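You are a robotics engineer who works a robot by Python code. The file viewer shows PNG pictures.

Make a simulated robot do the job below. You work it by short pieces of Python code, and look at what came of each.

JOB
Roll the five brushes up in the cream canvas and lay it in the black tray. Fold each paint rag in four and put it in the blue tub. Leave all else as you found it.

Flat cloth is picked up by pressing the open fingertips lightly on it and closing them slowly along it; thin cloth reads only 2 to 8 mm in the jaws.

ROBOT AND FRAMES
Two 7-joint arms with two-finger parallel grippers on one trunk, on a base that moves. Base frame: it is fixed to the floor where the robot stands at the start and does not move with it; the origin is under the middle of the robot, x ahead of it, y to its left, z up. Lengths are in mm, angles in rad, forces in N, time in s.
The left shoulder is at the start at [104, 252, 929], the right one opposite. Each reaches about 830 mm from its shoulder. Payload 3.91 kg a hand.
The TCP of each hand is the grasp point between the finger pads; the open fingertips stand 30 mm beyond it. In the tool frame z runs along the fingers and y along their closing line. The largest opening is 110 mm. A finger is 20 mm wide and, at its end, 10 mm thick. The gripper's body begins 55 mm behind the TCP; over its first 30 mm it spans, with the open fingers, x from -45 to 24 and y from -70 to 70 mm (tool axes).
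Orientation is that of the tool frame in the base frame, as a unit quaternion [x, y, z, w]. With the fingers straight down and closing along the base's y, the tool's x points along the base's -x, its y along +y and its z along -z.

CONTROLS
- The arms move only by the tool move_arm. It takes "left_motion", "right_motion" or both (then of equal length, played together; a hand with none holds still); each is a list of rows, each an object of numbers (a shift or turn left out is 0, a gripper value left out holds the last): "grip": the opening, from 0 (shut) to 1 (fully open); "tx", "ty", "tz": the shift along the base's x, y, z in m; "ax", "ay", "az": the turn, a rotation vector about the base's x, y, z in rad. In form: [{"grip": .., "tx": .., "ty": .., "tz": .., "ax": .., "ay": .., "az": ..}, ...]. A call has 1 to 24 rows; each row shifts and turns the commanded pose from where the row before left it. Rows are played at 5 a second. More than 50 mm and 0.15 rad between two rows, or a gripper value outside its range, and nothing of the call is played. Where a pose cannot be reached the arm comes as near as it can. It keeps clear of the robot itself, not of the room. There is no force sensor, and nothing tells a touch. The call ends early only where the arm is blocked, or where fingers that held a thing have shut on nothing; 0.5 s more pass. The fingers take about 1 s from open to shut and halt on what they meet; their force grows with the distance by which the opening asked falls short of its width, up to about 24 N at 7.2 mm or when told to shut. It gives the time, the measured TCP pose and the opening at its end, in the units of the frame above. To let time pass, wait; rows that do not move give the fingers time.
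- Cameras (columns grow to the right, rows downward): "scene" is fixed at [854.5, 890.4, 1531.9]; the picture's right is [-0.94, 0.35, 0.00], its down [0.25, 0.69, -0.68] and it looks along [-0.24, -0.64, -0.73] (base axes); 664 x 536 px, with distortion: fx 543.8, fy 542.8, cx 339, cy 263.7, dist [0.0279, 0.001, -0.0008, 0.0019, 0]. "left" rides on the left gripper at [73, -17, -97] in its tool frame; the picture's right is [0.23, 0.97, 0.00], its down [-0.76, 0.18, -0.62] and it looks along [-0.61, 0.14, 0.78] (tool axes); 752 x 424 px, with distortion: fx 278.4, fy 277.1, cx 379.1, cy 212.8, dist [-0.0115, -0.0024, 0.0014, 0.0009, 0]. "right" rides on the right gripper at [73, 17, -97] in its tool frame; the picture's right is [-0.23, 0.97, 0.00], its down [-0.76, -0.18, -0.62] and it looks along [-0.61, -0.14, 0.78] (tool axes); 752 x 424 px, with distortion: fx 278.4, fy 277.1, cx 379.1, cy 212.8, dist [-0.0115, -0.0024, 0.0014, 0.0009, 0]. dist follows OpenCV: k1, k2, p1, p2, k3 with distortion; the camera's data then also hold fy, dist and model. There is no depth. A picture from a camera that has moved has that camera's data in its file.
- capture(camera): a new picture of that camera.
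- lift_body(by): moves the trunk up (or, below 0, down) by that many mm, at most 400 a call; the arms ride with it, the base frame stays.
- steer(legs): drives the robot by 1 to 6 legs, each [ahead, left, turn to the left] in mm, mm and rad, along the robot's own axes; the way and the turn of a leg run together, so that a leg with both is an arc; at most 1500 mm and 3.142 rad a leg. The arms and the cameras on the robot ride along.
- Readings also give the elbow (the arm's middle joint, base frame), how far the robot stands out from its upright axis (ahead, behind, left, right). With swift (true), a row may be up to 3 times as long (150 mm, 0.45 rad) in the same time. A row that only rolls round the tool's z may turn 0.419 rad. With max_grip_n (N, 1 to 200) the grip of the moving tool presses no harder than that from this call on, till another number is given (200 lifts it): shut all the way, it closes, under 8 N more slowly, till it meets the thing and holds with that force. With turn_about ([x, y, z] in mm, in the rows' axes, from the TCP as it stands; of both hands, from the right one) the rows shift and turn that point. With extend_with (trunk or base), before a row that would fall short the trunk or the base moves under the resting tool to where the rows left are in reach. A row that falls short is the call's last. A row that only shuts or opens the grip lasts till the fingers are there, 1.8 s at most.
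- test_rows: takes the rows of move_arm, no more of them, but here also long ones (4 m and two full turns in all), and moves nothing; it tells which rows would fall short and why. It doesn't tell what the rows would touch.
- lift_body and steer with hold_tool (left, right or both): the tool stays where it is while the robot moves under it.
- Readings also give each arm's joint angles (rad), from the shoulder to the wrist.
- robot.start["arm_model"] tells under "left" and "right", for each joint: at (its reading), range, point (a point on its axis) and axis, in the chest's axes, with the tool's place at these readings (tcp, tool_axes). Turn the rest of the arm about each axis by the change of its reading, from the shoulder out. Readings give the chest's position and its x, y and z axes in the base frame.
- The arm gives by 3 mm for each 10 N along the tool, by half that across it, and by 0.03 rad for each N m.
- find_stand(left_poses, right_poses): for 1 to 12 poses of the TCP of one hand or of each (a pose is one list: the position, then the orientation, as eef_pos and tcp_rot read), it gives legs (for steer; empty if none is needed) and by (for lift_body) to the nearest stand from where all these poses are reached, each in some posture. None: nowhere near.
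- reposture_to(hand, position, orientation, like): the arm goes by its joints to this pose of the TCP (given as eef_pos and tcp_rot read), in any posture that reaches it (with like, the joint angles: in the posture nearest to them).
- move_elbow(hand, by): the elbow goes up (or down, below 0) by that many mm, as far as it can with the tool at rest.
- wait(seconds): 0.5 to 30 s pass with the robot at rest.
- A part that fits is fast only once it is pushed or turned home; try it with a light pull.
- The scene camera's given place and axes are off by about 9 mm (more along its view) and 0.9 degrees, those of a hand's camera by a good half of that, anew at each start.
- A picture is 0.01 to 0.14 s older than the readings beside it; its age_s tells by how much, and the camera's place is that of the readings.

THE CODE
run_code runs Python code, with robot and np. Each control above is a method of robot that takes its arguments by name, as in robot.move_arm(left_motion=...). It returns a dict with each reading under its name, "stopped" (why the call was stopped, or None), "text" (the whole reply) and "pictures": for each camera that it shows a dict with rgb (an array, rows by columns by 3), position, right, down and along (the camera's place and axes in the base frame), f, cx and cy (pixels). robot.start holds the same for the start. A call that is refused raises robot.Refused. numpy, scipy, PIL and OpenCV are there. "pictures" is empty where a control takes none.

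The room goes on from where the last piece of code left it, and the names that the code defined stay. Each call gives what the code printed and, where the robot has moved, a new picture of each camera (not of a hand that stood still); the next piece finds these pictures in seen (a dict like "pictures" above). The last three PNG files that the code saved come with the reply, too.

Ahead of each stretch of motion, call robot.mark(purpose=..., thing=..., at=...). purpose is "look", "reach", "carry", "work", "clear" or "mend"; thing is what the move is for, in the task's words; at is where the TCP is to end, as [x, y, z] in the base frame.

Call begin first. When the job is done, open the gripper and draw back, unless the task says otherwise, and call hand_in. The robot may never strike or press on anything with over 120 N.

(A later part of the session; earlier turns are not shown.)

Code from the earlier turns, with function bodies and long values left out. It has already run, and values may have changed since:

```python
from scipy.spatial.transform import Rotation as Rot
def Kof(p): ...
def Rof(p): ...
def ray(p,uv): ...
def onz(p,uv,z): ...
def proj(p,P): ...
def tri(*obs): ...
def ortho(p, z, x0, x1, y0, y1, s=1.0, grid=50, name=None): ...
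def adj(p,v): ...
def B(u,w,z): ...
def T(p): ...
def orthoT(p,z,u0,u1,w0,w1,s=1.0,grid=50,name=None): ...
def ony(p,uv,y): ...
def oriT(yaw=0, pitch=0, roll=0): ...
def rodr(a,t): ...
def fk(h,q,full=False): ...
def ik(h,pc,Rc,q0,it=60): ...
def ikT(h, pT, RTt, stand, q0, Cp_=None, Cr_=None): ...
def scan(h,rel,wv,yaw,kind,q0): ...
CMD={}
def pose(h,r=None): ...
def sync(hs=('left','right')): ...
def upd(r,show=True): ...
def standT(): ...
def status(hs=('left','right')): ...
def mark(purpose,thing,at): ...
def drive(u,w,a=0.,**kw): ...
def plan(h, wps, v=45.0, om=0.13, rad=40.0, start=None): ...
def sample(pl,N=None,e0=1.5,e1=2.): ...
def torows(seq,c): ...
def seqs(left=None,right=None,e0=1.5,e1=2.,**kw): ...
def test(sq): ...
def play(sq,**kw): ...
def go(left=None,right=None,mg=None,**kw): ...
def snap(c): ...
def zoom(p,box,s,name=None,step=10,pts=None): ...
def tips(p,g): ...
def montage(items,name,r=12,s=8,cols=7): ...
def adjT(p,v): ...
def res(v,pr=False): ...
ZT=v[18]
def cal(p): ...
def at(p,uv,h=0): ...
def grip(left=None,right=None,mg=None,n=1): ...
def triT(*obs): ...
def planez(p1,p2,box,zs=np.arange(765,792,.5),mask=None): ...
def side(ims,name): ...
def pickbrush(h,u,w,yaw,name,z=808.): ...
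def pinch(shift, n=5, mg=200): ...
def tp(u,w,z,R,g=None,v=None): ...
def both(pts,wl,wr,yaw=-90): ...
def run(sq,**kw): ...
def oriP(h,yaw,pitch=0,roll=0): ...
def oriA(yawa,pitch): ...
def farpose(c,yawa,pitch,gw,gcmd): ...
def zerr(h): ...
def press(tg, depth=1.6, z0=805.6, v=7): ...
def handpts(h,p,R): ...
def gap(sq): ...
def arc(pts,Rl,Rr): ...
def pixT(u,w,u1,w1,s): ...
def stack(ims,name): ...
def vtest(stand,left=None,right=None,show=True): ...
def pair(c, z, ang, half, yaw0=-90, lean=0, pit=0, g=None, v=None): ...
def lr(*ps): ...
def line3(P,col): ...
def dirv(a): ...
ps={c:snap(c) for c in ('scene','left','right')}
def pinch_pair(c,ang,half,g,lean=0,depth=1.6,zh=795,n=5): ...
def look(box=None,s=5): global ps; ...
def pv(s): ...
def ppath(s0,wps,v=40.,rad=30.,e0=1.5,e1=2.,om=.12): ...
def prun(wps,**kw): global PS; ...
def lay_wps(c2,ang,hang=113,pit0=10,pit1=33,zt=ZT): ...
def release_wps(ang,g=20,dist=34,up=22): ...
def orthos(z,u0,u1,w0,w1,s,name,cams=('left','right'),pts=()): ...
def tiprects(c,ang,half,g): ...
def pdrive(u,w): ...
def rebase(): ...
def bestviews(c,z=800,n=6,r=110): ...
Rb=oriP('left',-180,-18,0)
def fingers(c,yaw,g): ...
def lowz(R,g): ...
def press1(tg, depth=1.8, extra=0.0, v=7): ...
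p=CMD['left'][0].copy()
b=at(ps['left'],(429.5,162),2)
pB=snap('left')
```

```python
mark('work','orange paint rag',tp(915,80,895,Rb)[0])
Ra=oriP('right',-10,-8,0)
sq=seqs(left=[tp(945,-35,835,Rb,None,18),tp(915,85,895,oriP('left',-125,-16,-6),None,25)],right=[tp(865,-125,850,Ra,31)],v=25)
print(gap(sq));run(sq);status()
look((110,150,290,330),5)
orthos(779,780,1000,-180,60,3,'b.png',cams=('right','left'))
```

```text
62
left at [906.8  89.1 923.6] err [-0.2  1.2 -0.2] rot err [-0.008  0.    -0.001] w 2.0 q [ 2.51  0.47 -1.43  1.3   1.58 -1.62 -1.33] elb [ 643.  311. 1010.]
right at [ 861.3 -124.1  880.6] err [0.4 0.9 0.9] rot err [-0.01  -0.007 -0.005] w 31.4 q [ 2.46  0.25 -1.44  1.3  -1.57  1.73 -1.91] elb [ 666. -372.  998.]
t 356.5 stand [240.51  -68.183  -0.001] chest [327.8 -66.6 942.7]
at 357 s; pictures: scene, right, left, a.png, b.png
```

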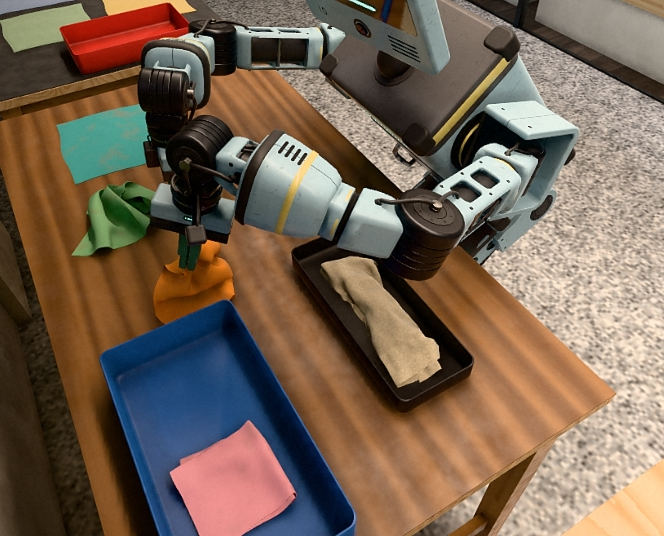

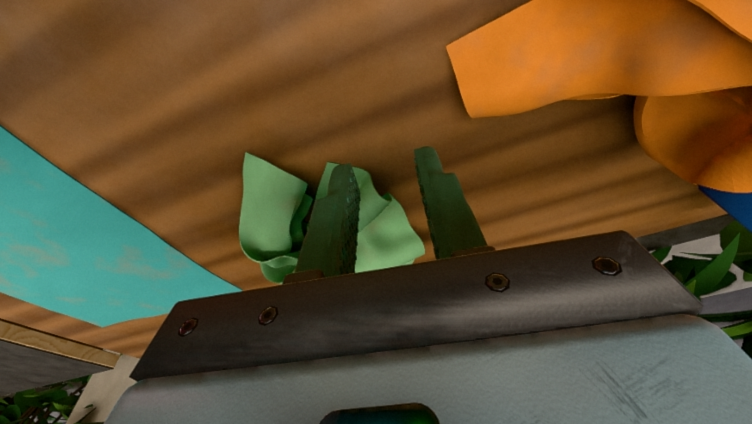

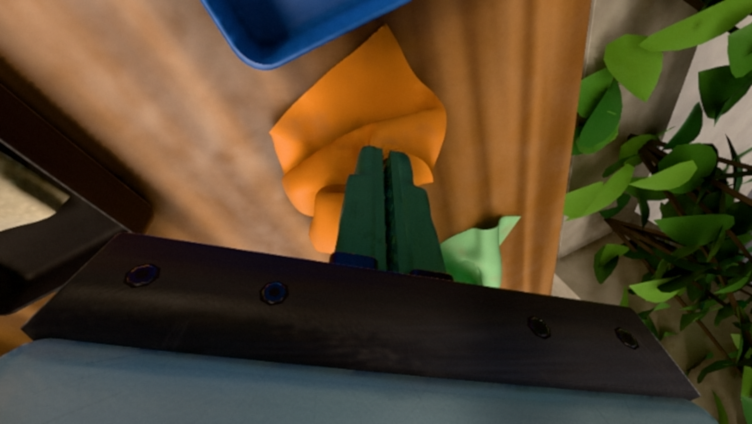

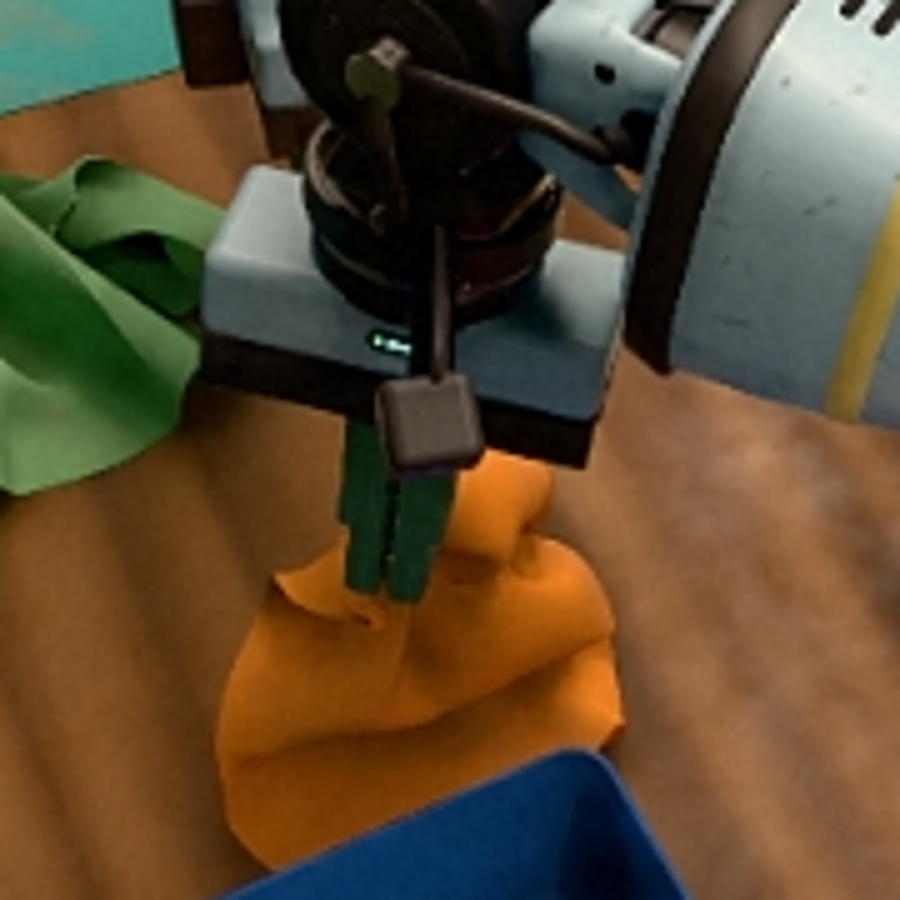

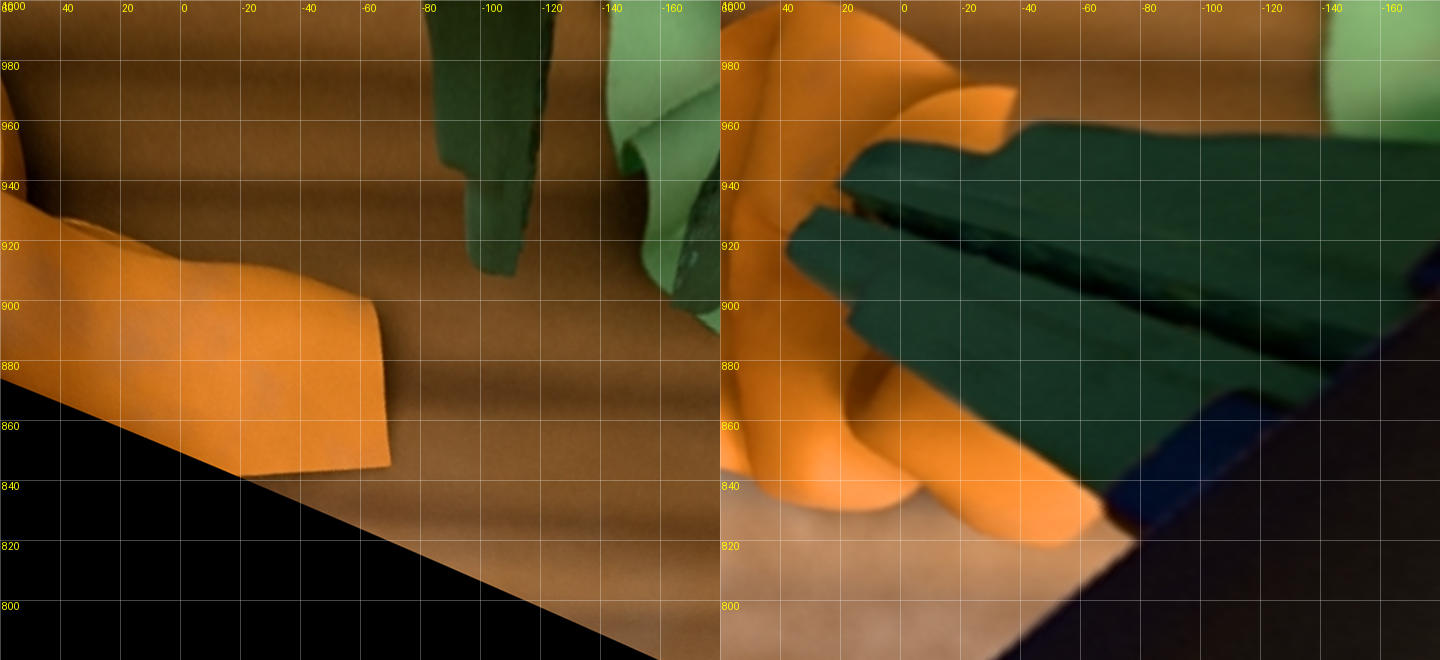

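```python
pA=ps['right']
Ra=oriP('right',-3,-4,0)
sq=seqs(right=[tp(850,-45,822,Ra,31)],v=22);print(gap(sq))
mark('reach','orange paint rag',tp(850,-42,779,Ra)[0]);run(sq);status(['right'])
look((110,150,290,330),5)
zoom(ps['right'],(230,0,630,280),3,'b.png',step=20);
```

```text
23
right at [848.5 -44.5 852.8] err [0.5 0.5 0.9] rot err [-0.005 -0.004 -0.005] w 31.4 q [ 2.42  0.03 -1.45  1.12 -1.55  1.72 -1.99] elb [ 672. -299.  985.]
t 358.1 stand [240.51  -68.183  -0.001] chest [327.8 -66.5 942.7]
at 358 s; pictures: scene, right, a.png, b.png
```

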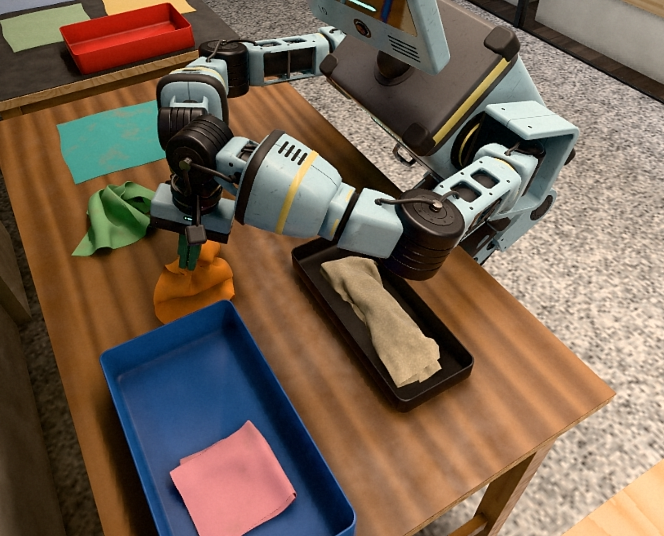

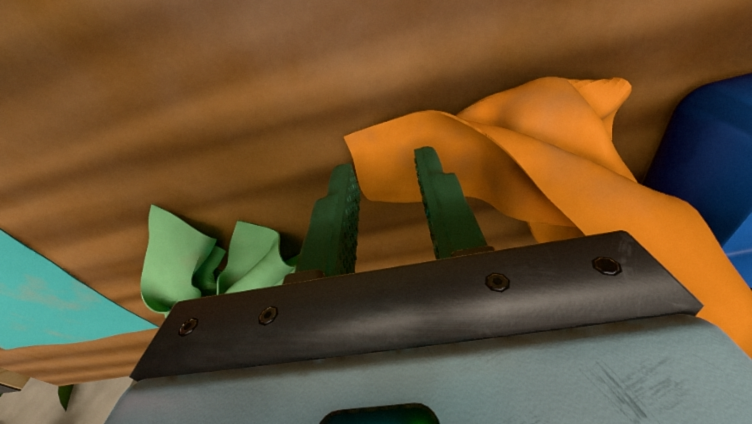

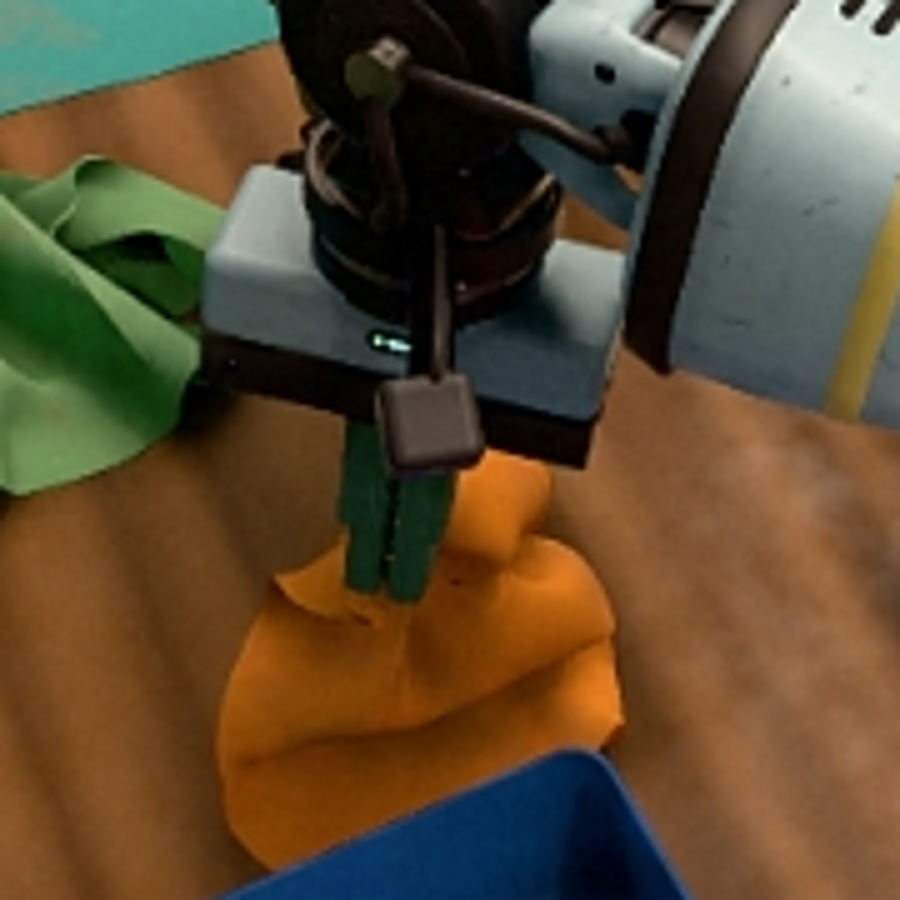

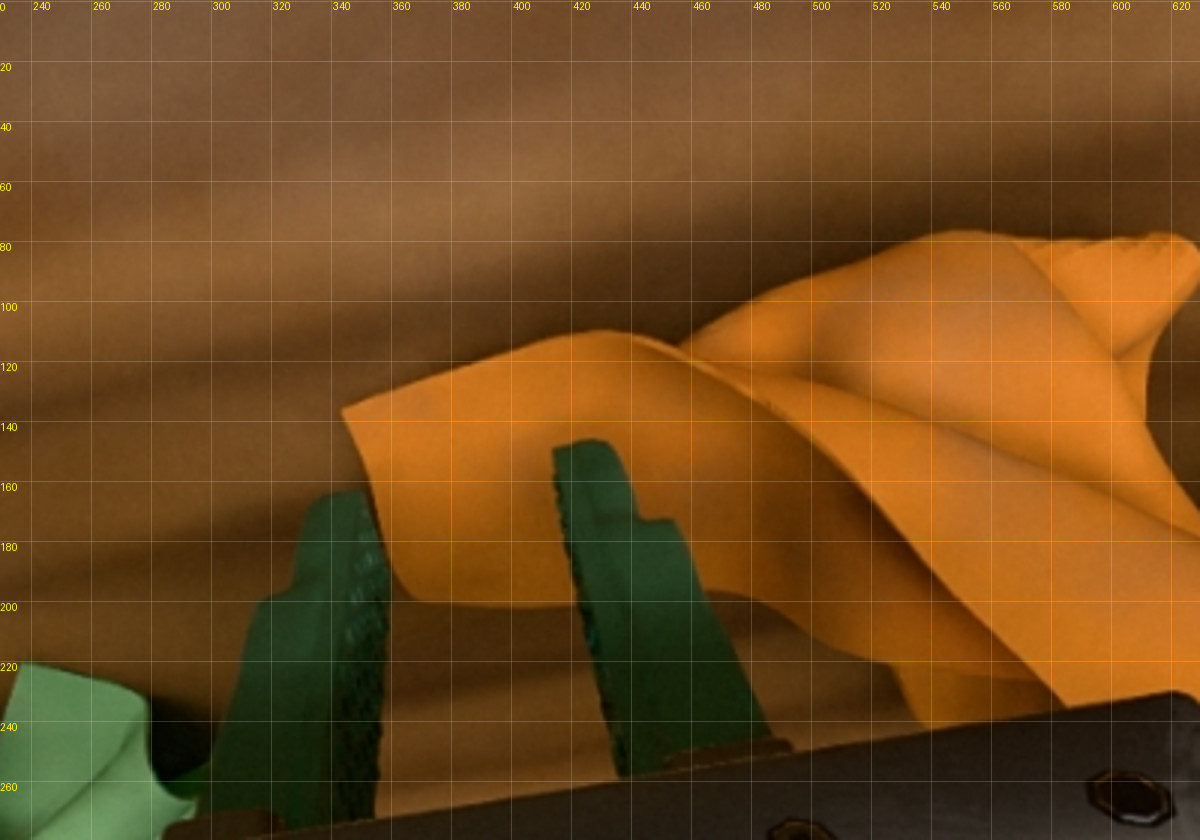

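```python
print(triT((pA,(446.5,46)),(ps['right'],(343.5,136))),triT((pA,(471,117)),(ps['right'],(366,199))))
for h in (5,15,25,35): print(h,at(ps['right'],(430,110),h),at(ps['right'],(390,119),h),at(pA,(530,1),h))
orthos(779,780,960,-120,60,3,'b.png',cams=('right',),pts=fingers((850,-45),-3,31))
```

```text
(array([845.6, -69.3, 777. ]), [0.3, 0.3]) (array([887.8, -66.9, 795.5]), [1.0, 1.0])
5 [842.1 -12.3 782.4] [840.6 -36.7 782.4] [840.5 -21.5 782.4]
15 [837.7 -13.2 792.4] [836.2 -36.2 792.4] [837.2 -25.6 792.4]
25 [833.2 -14.1 802.4] [831.9 -35.6 802.4] [833.8 -29.7 802.4]
35 [828.8 -15.  812.4] [827.5 -35.  812.4] [830.4 -33.7 812.4]
at 358 s; pictures: b.png
```

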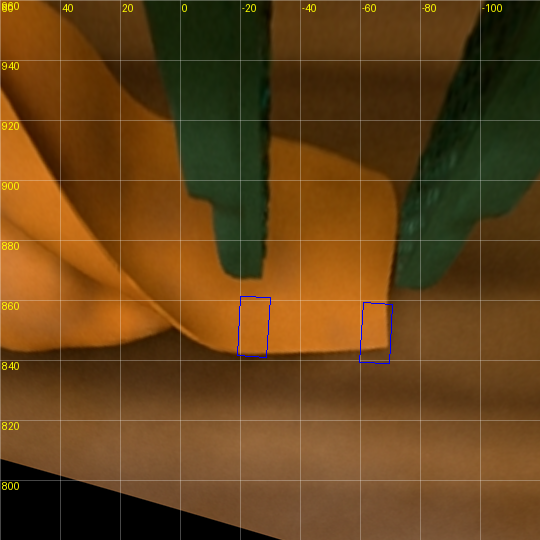

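```python
Ra=oriP('right',0,0,0)
print(gap(seqs(right=[tp(850,-43,778,Ra,30)])))
press1({'right':(850,-43,Ra,30)},extra=-.3)
pB=snap('right');pinch({'right':(0,0,0)},n=5);status()
look((110,150,290,330),5)
side([zoom(pB,(260,40,500,280),3,step=0),zoom(ps['right'],(260,40,500,280),3,step=0)],'b.png')
```

```text
33
give {'right': 2.3} z {'right': 809.1}
left at [906.5  89.1 923.8] err [-0.5  1.3  0. ] rot err [-0.007 -0.002 -0.001] w 2.0 q [ 2.51  0.47 -1.43  1.29  1.58 -1.62 -1.33] elb [ 643.  311. 1009.]
right at [850.6 -42.1 808.9] err [0.6 0.9 2.9] rot err [-0.005 -0.005  0.001] w 2.0 q [ 2.34  0.01 -1.48  1.07 -1.55  1.7  -2.08] elb [ 675. -293.  960.]
t 362.3 stand [240.51  -68.183  -0.001] chest [327.4 -66.5 942.8]
at 362 s; pictures: scene, right, a.png, b.png
```

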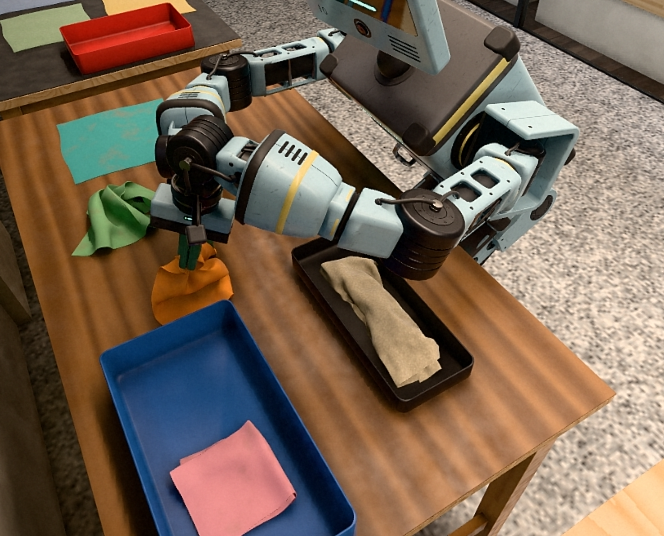

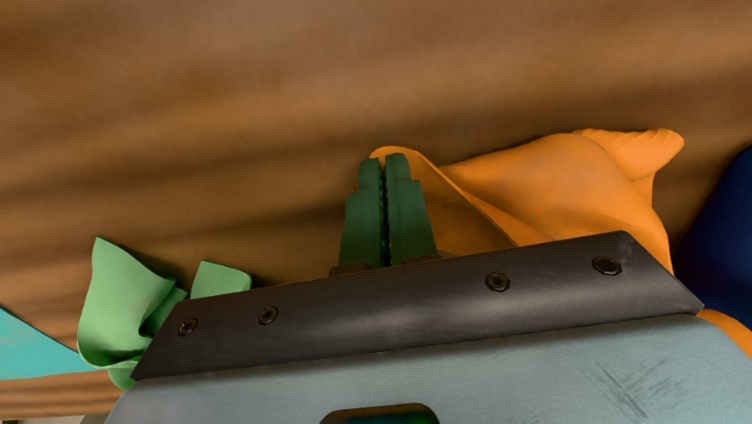

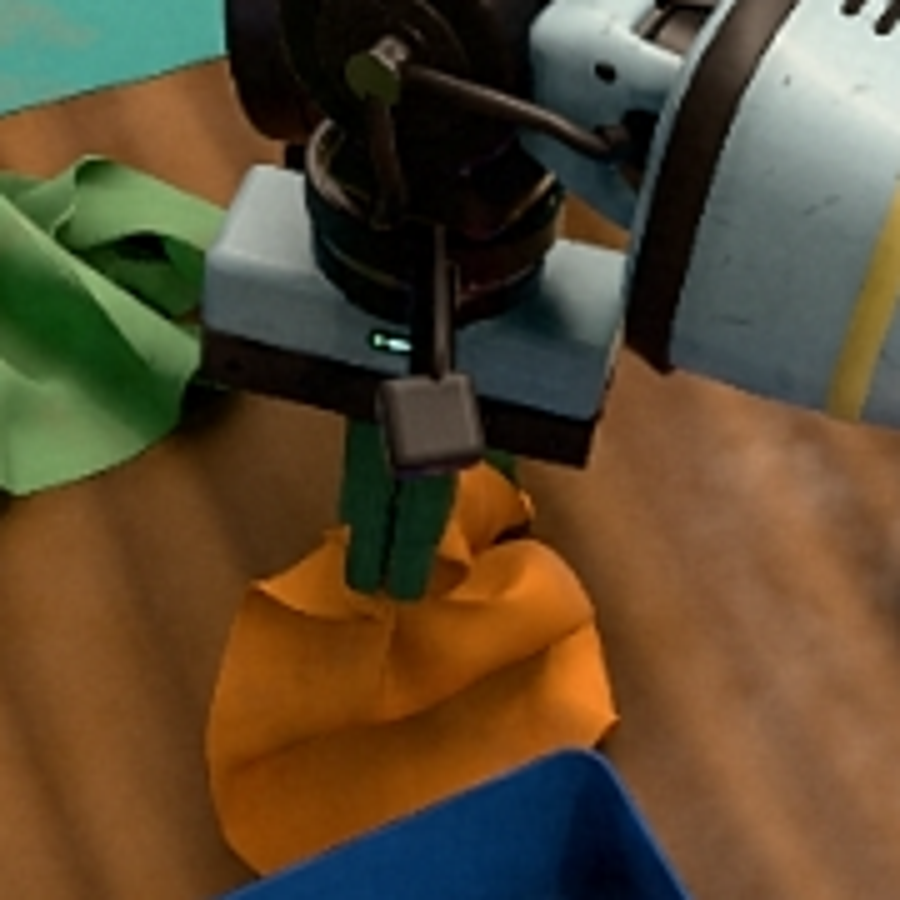

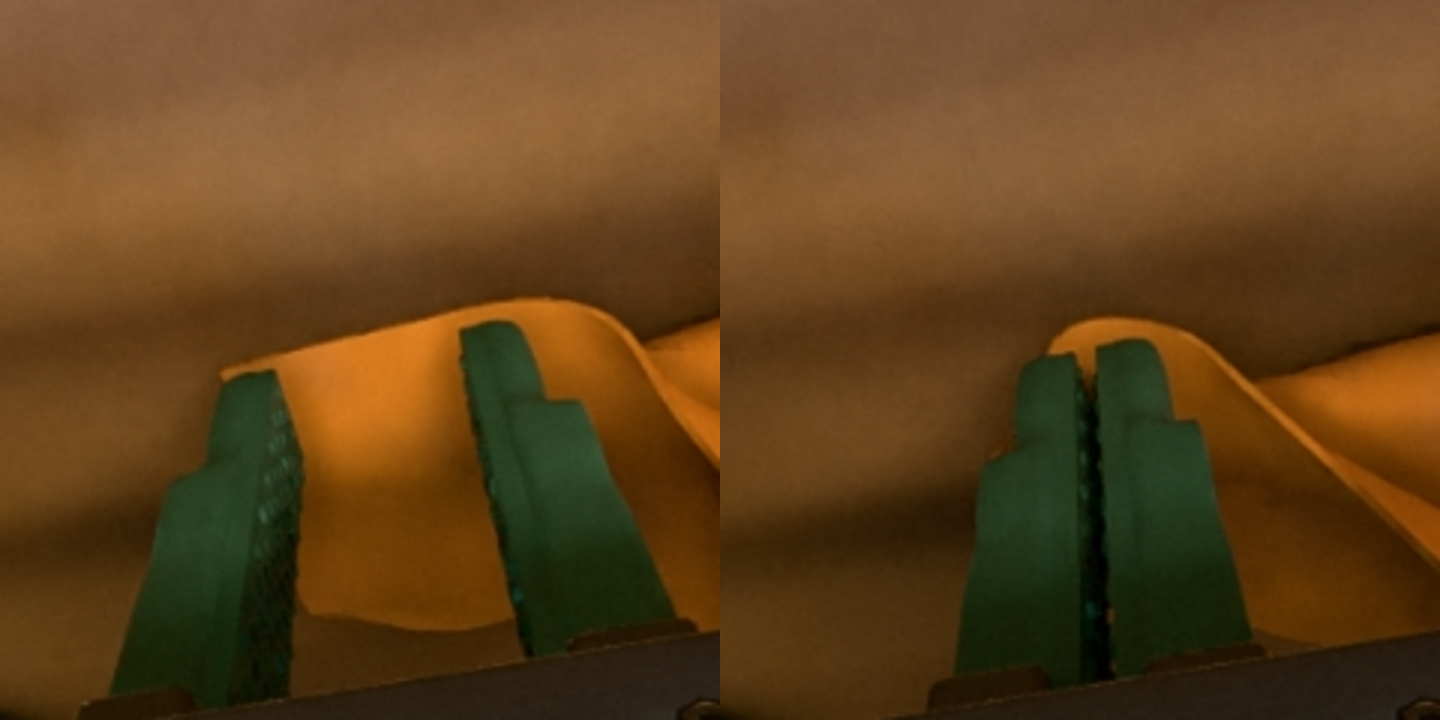

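```python
YO={'left':0.,'right':0.}
def pair(c,z,ang,half,yaw0=-90,lean=0,pit=0,g=None,v=None):
    Rz=Rot.from_rotvec([0,0,np.radians(ang)]).as_matrix();o={}
    ll=lean if np.ndim(lean) else (lean,lean)
    for h,s,l in (('left',1,ll[0]),('right',-1,ll[1])):
        R=Rz@Rot.from_rotvec([0,np.radians(pit),0]).as_matrix()@oriP(h,yaw0+YO[h],0,-s*l)
        p=np.r_[c,0]+Rz@np.array([0,s*half,0])
        o[h]=tp(p[0],p[1],z,R,g,v)
    return o
YO['right']=90.
def tips(sq): return [np.linalg.norm(a[0]+30*a[1][:,2]-b[0]-30*b[1][:,2]) for a,b in zip(sq['left'],sq['right'])]
P1=pair((835,-10),945,-8,85,lean=(8,8),pit=-14,g=0);P2=pair((790,-70),1055,0,90,lean=(8,8),pit=-14,g=0)
sq=seqs(left=[P1['left'],P2['left']],right=[P1['right'],P2['right']],v=28)
print(len(sq['left']),gap(sq),np.round(tips(sq)),test(sq))
```

```text
13 43 [183. 176. 169. 164. 161. 159. 159. 161. 165. 170. 175. 179. 180.] every row is in reach
at 362 s; pictures: scene
```

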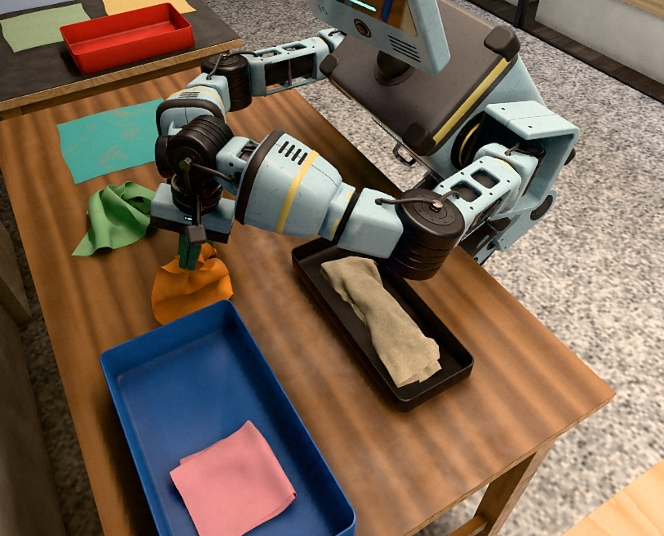

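```python
mark('work','orange paint rag',P2['left'][0]);run(sq);status()
PS=dict(u=790,w=-70,z=1055,ang=0,half=90,ll=8,lr=8,pit=-14,g=0)
look((120,70,340,290),4.5);
```

```text
left at [ 782.6   25.1 1083.2] err [-0.5  0.9 -0.7] rot err [-0.003 -0.003  0.001] w 2.0 q [ 2.8   0.38 -1.3   1.36  1.85 -1.87 -0.48] elb [ 615.  280. 1100.]
right at [ 783.  -163.8 1084.8] err [0.2 0.3 1. ] rot err [-0.007 -0.008 -0.009] w 2.0 q [ 2.74  0.37 -1.2   1.37 -1.36  1.94 -2.03] elb [ 622. -412. 1088.]
t 365.5 stand [240.51  -68.183  -0.001] chest [328.3 -66.7 941.8]
at 366 s; pictures: scene, right, left, a.png
```

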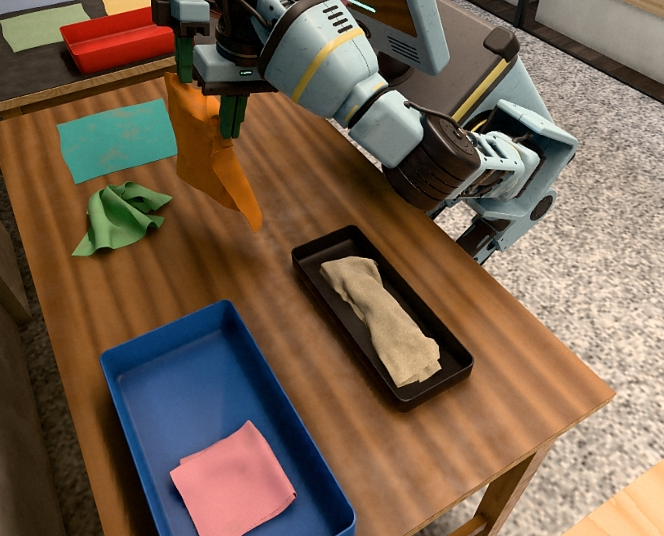

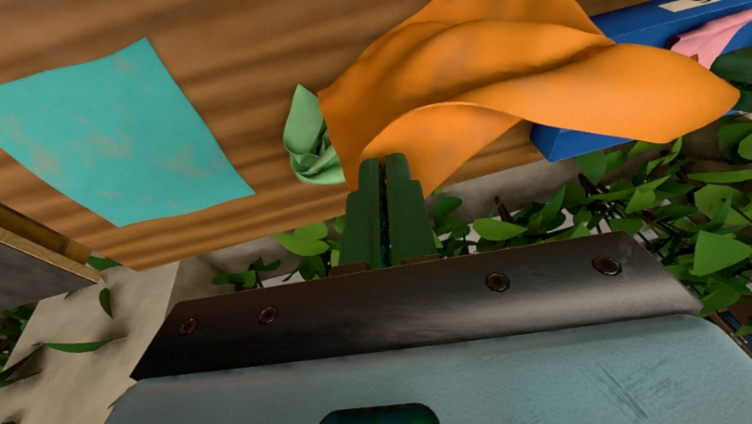

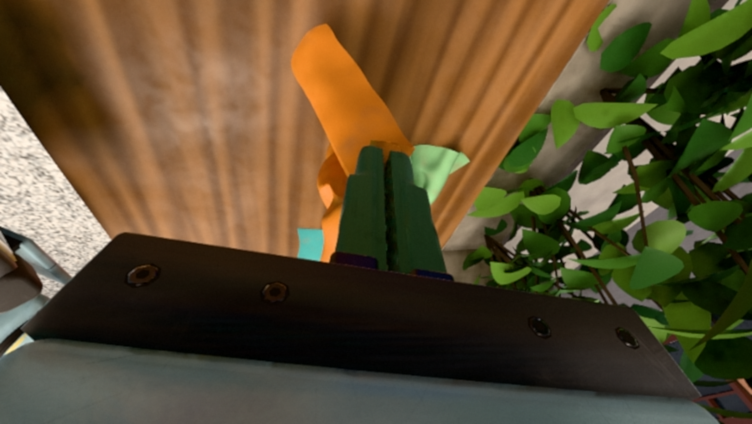

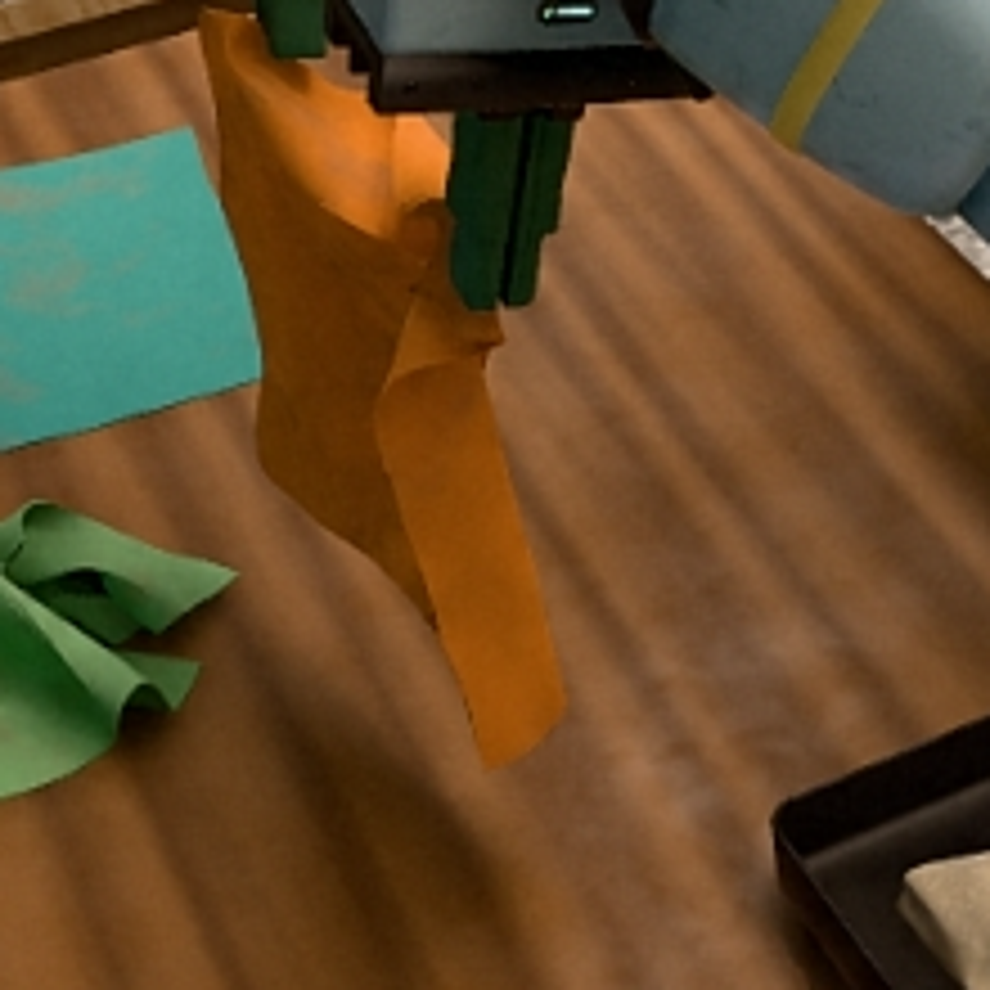

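```python
zoom(ps['right'],(290,0,752,230),3,'a.png',step=0);zoom(ps['left'],(250,0,500,270),3.5,'b.png',step=0);zoom(ps['scene'],(150,55,280,245),5.5,'c.png',step=0)
print(triT((ps['left'],(326,24)),(ps['scene'],(229+26,240-8))),triT((ps['left'],(293,62)),(ps['scene'],(262,222))))
```

```text
(array([776.9,  27.4, 848.7]), [1.2, 1.2]) (array([745.8, -21.7, 819.4]), [3.3, 3.3])
at 366 s; pictures: a.png, b.png, c.png
```

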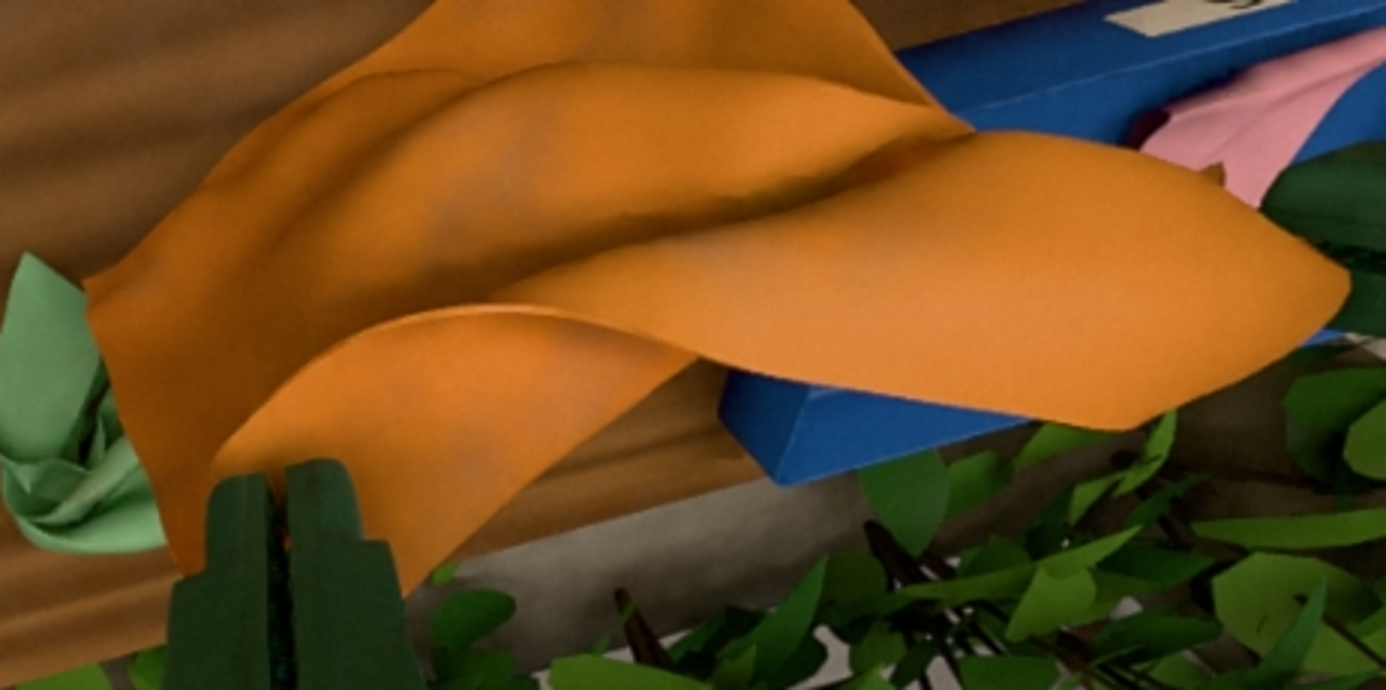

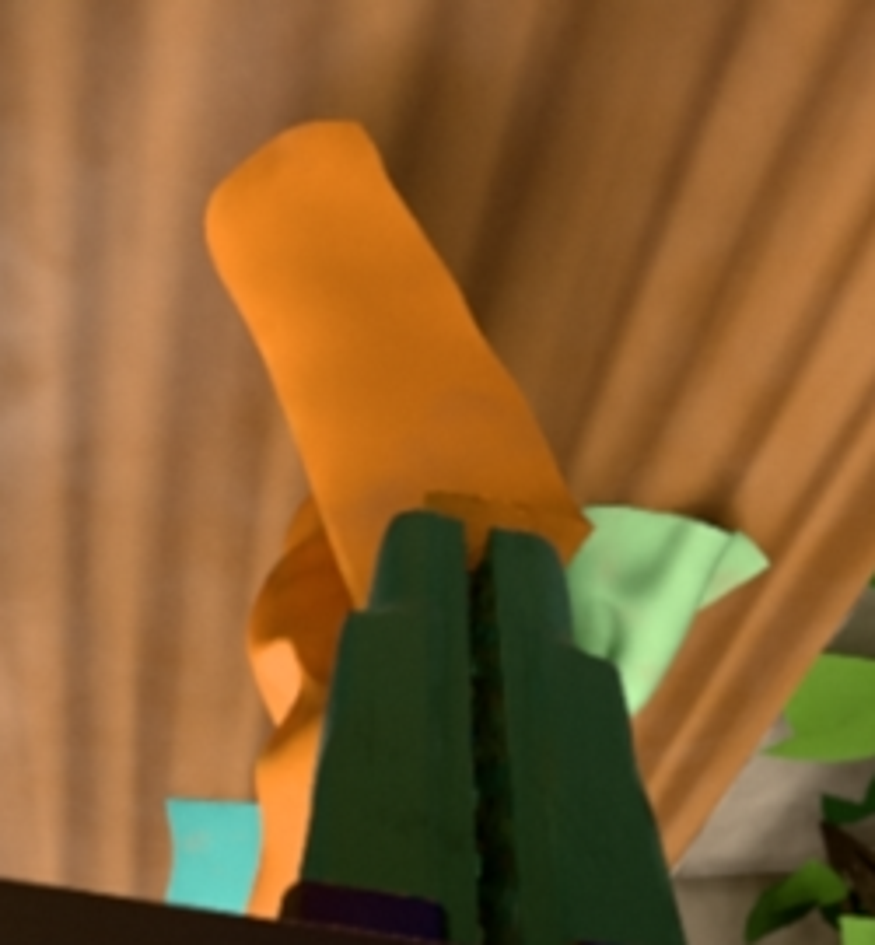

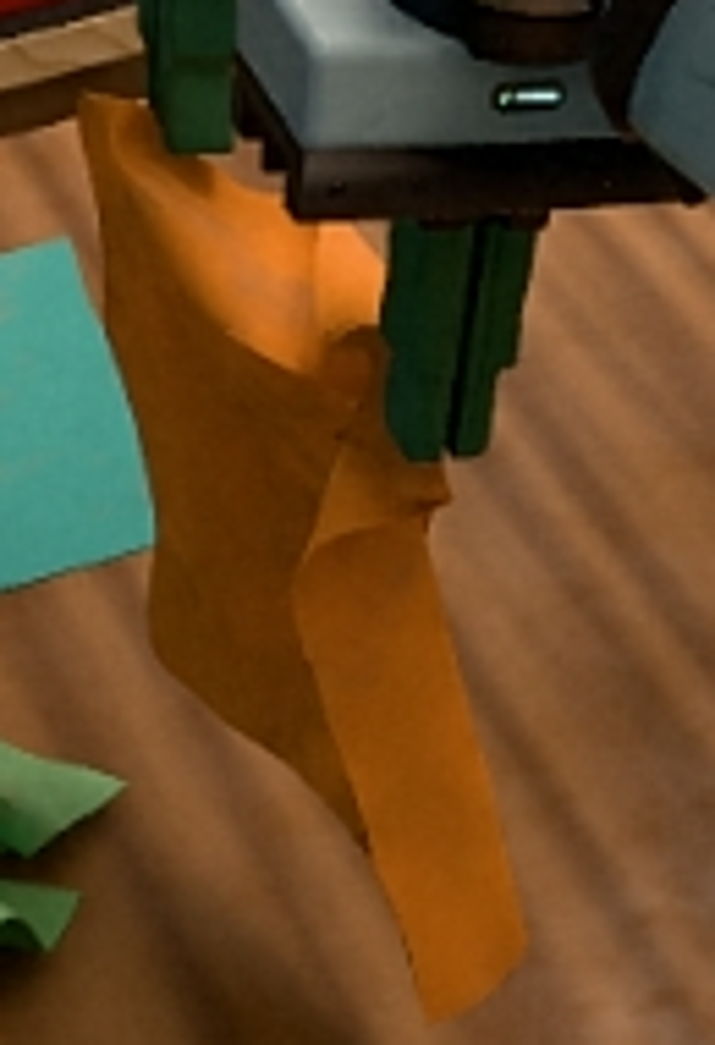

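```python
pdrive(150,-70);rebase()
YO['left']=45.
P2=pair((795,-105),1035,0,99,lean=(8,8),pit=-24,g=0)
sq=seqs(left=[P2['left']],right=[P2['right']],v=22);print(gap(sq),np.round(tips(sq)))
PSn=dict(u=795,w=-105,z=1035,ang=0,half=99,ll=8,lr=8,pit=-24,g=0)
lay=[dict(c=(765,-107),z=1005,v=22),dict(c=(670,-110),z=915,pit=-24,v=28),dict(c=(590,-110),z=830,pit=-22,v=26),dict(c=(545,-110),z=792,pit=-20,v=18)]
sq2,_=ppath(PSn,lay);print(test({h:sq[h]+sq2[h] for h in sq}))
run(sq);PS=PSn;status()
look((120,70,340,290),4.5);
```

```text
None [-90.567  -0.441]
73 [181. 183. 186. 189. 192. 195. 197. 198.]
right hand would fall short: row 22, 23, 24 (row 22: joint 4 at its end (1 is at the shoulder); short by 6.0 mm and 0.0 rad; the last pose is in reach with the trunk moved by 150.0 mm; with extend_with the robot looks for a place from which the rows are in reach)
left at [ 782.5   -1.  1061.8] err [-0.6  0.6 -0.4] rot err [ 0.002 -0.004  0.001] w 2.0 q [ 2.76  0.27 -1.4   1.17  1.66 -1.66  0.14] elb [ 541.  245. 1092.]
right at [ 783.8 -209.1 1062.6] err [ 0.9 -1.   0.5] rot err [-0.003 -0.007 -0.004] w 2.0 q [ 2.68  0.43 -1.25  1.28 -1.58  1.77 -2.29] elb [ 541. -432. 1064.]
t 373.1 stand [149.531 -68.648   0.002] chest [240.5 -68.2 941.7]
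at 374 s; pictures: scene, right, left, a.png
```

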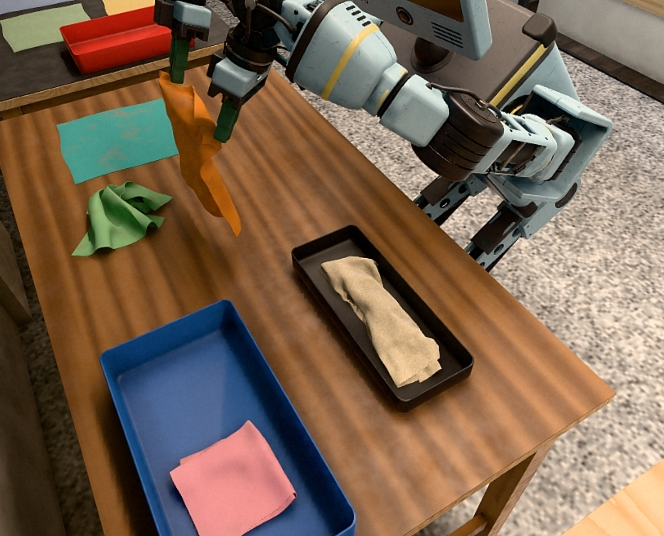

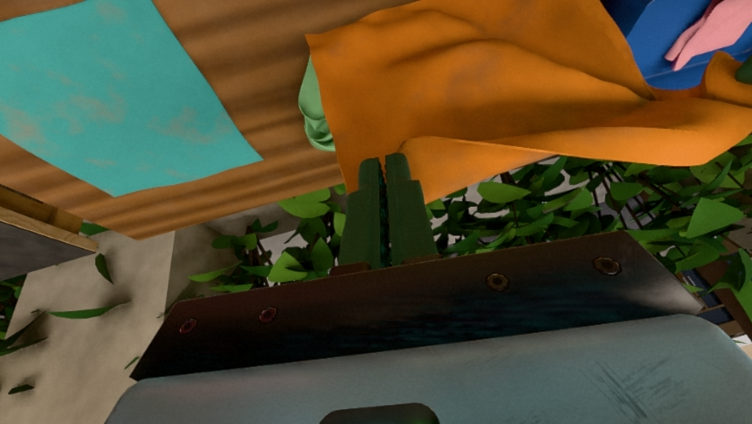

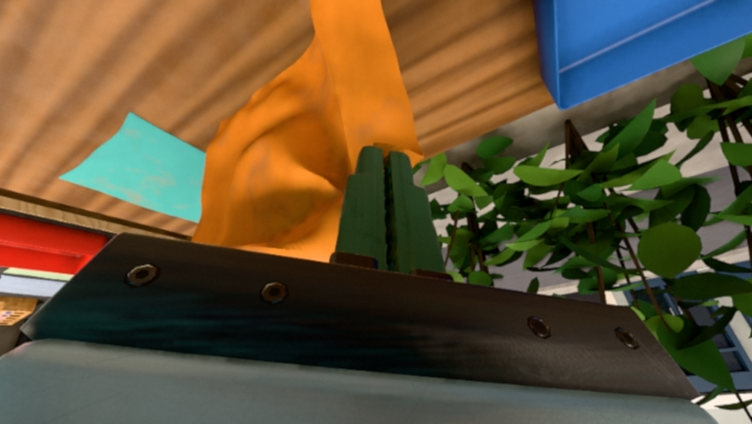

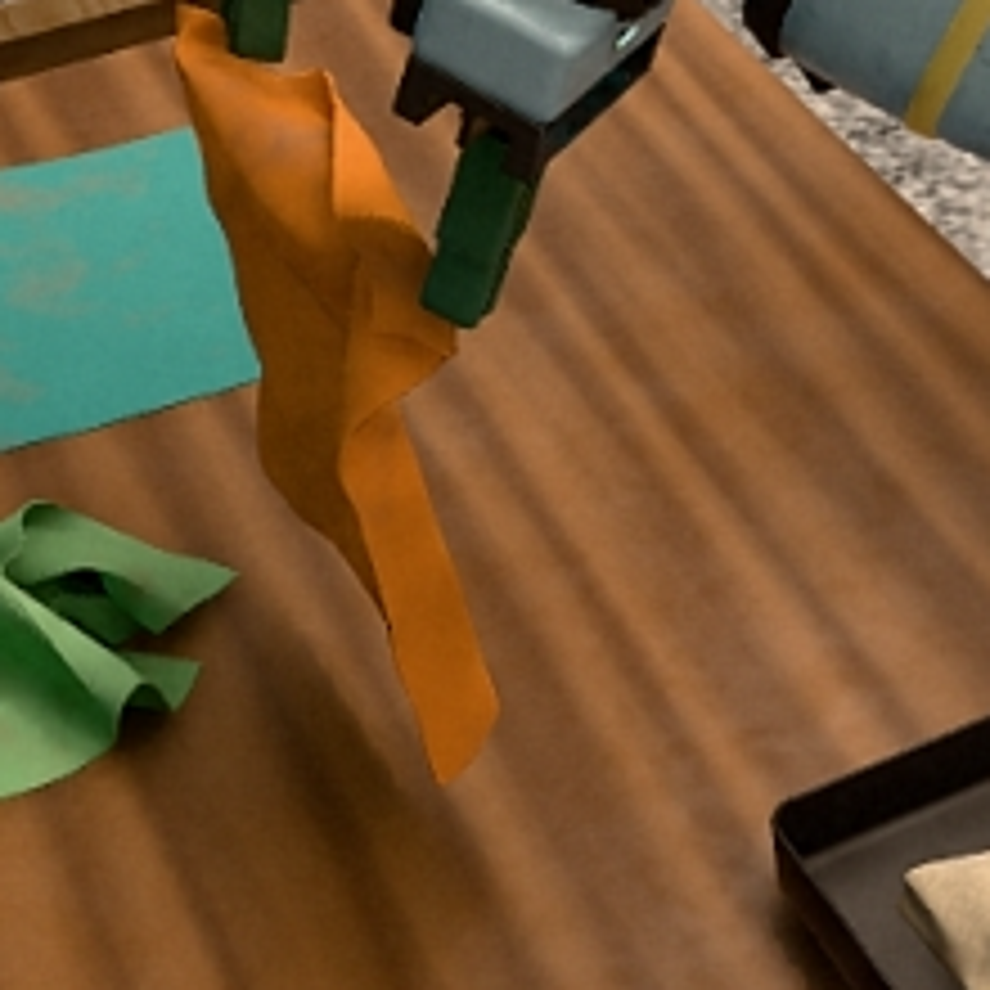

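```python
lay=[dict(c=(762,-107),z=1005,v=22),dict(c=(670,-110),z=915,pit=-20,v=28),dict(c=(592,-110),z=832,pit=-14,v=26),dict(c=(548,-110),z=792,pit=-10,v=18)]
mark('work','orange paint rag',pair((548,-110),792,0,99,lean=(8,8),pit=-10)['left'][0])
prun(lay);status()
look((170,110,390,330),4.5)
orthoT(cal(ps['scene']),781,500,860,-300,80,2.2,20,'b.png');
```

```text
rows 16 gap 73
left at [541.9  -6.4 821.3] err [-1.2  0.2  0. ] rot err [-0.002  0.001  0.006] w 2.0 q [ 2.5   0.53 -1.52  2.32  1.65 -1.45  1.01] elb [ 548.  328. 1003.]
right at [ 543.6 -213.5  821.6] err [ 0.7 -0.3  0.3] rot err [-0.01  -0.009 -0.003] w 2.0 q [ 2.33  0.81 -1.33  2.44 -1.5   1.61 -1.52] elb [ 505. -541.  953.]
t 377.4 stand [149.531 -68.648   0.002] chest [240.6 -68.1 941.6]
at 378 s; pictures: scene, right, left, a.png, b.png
```

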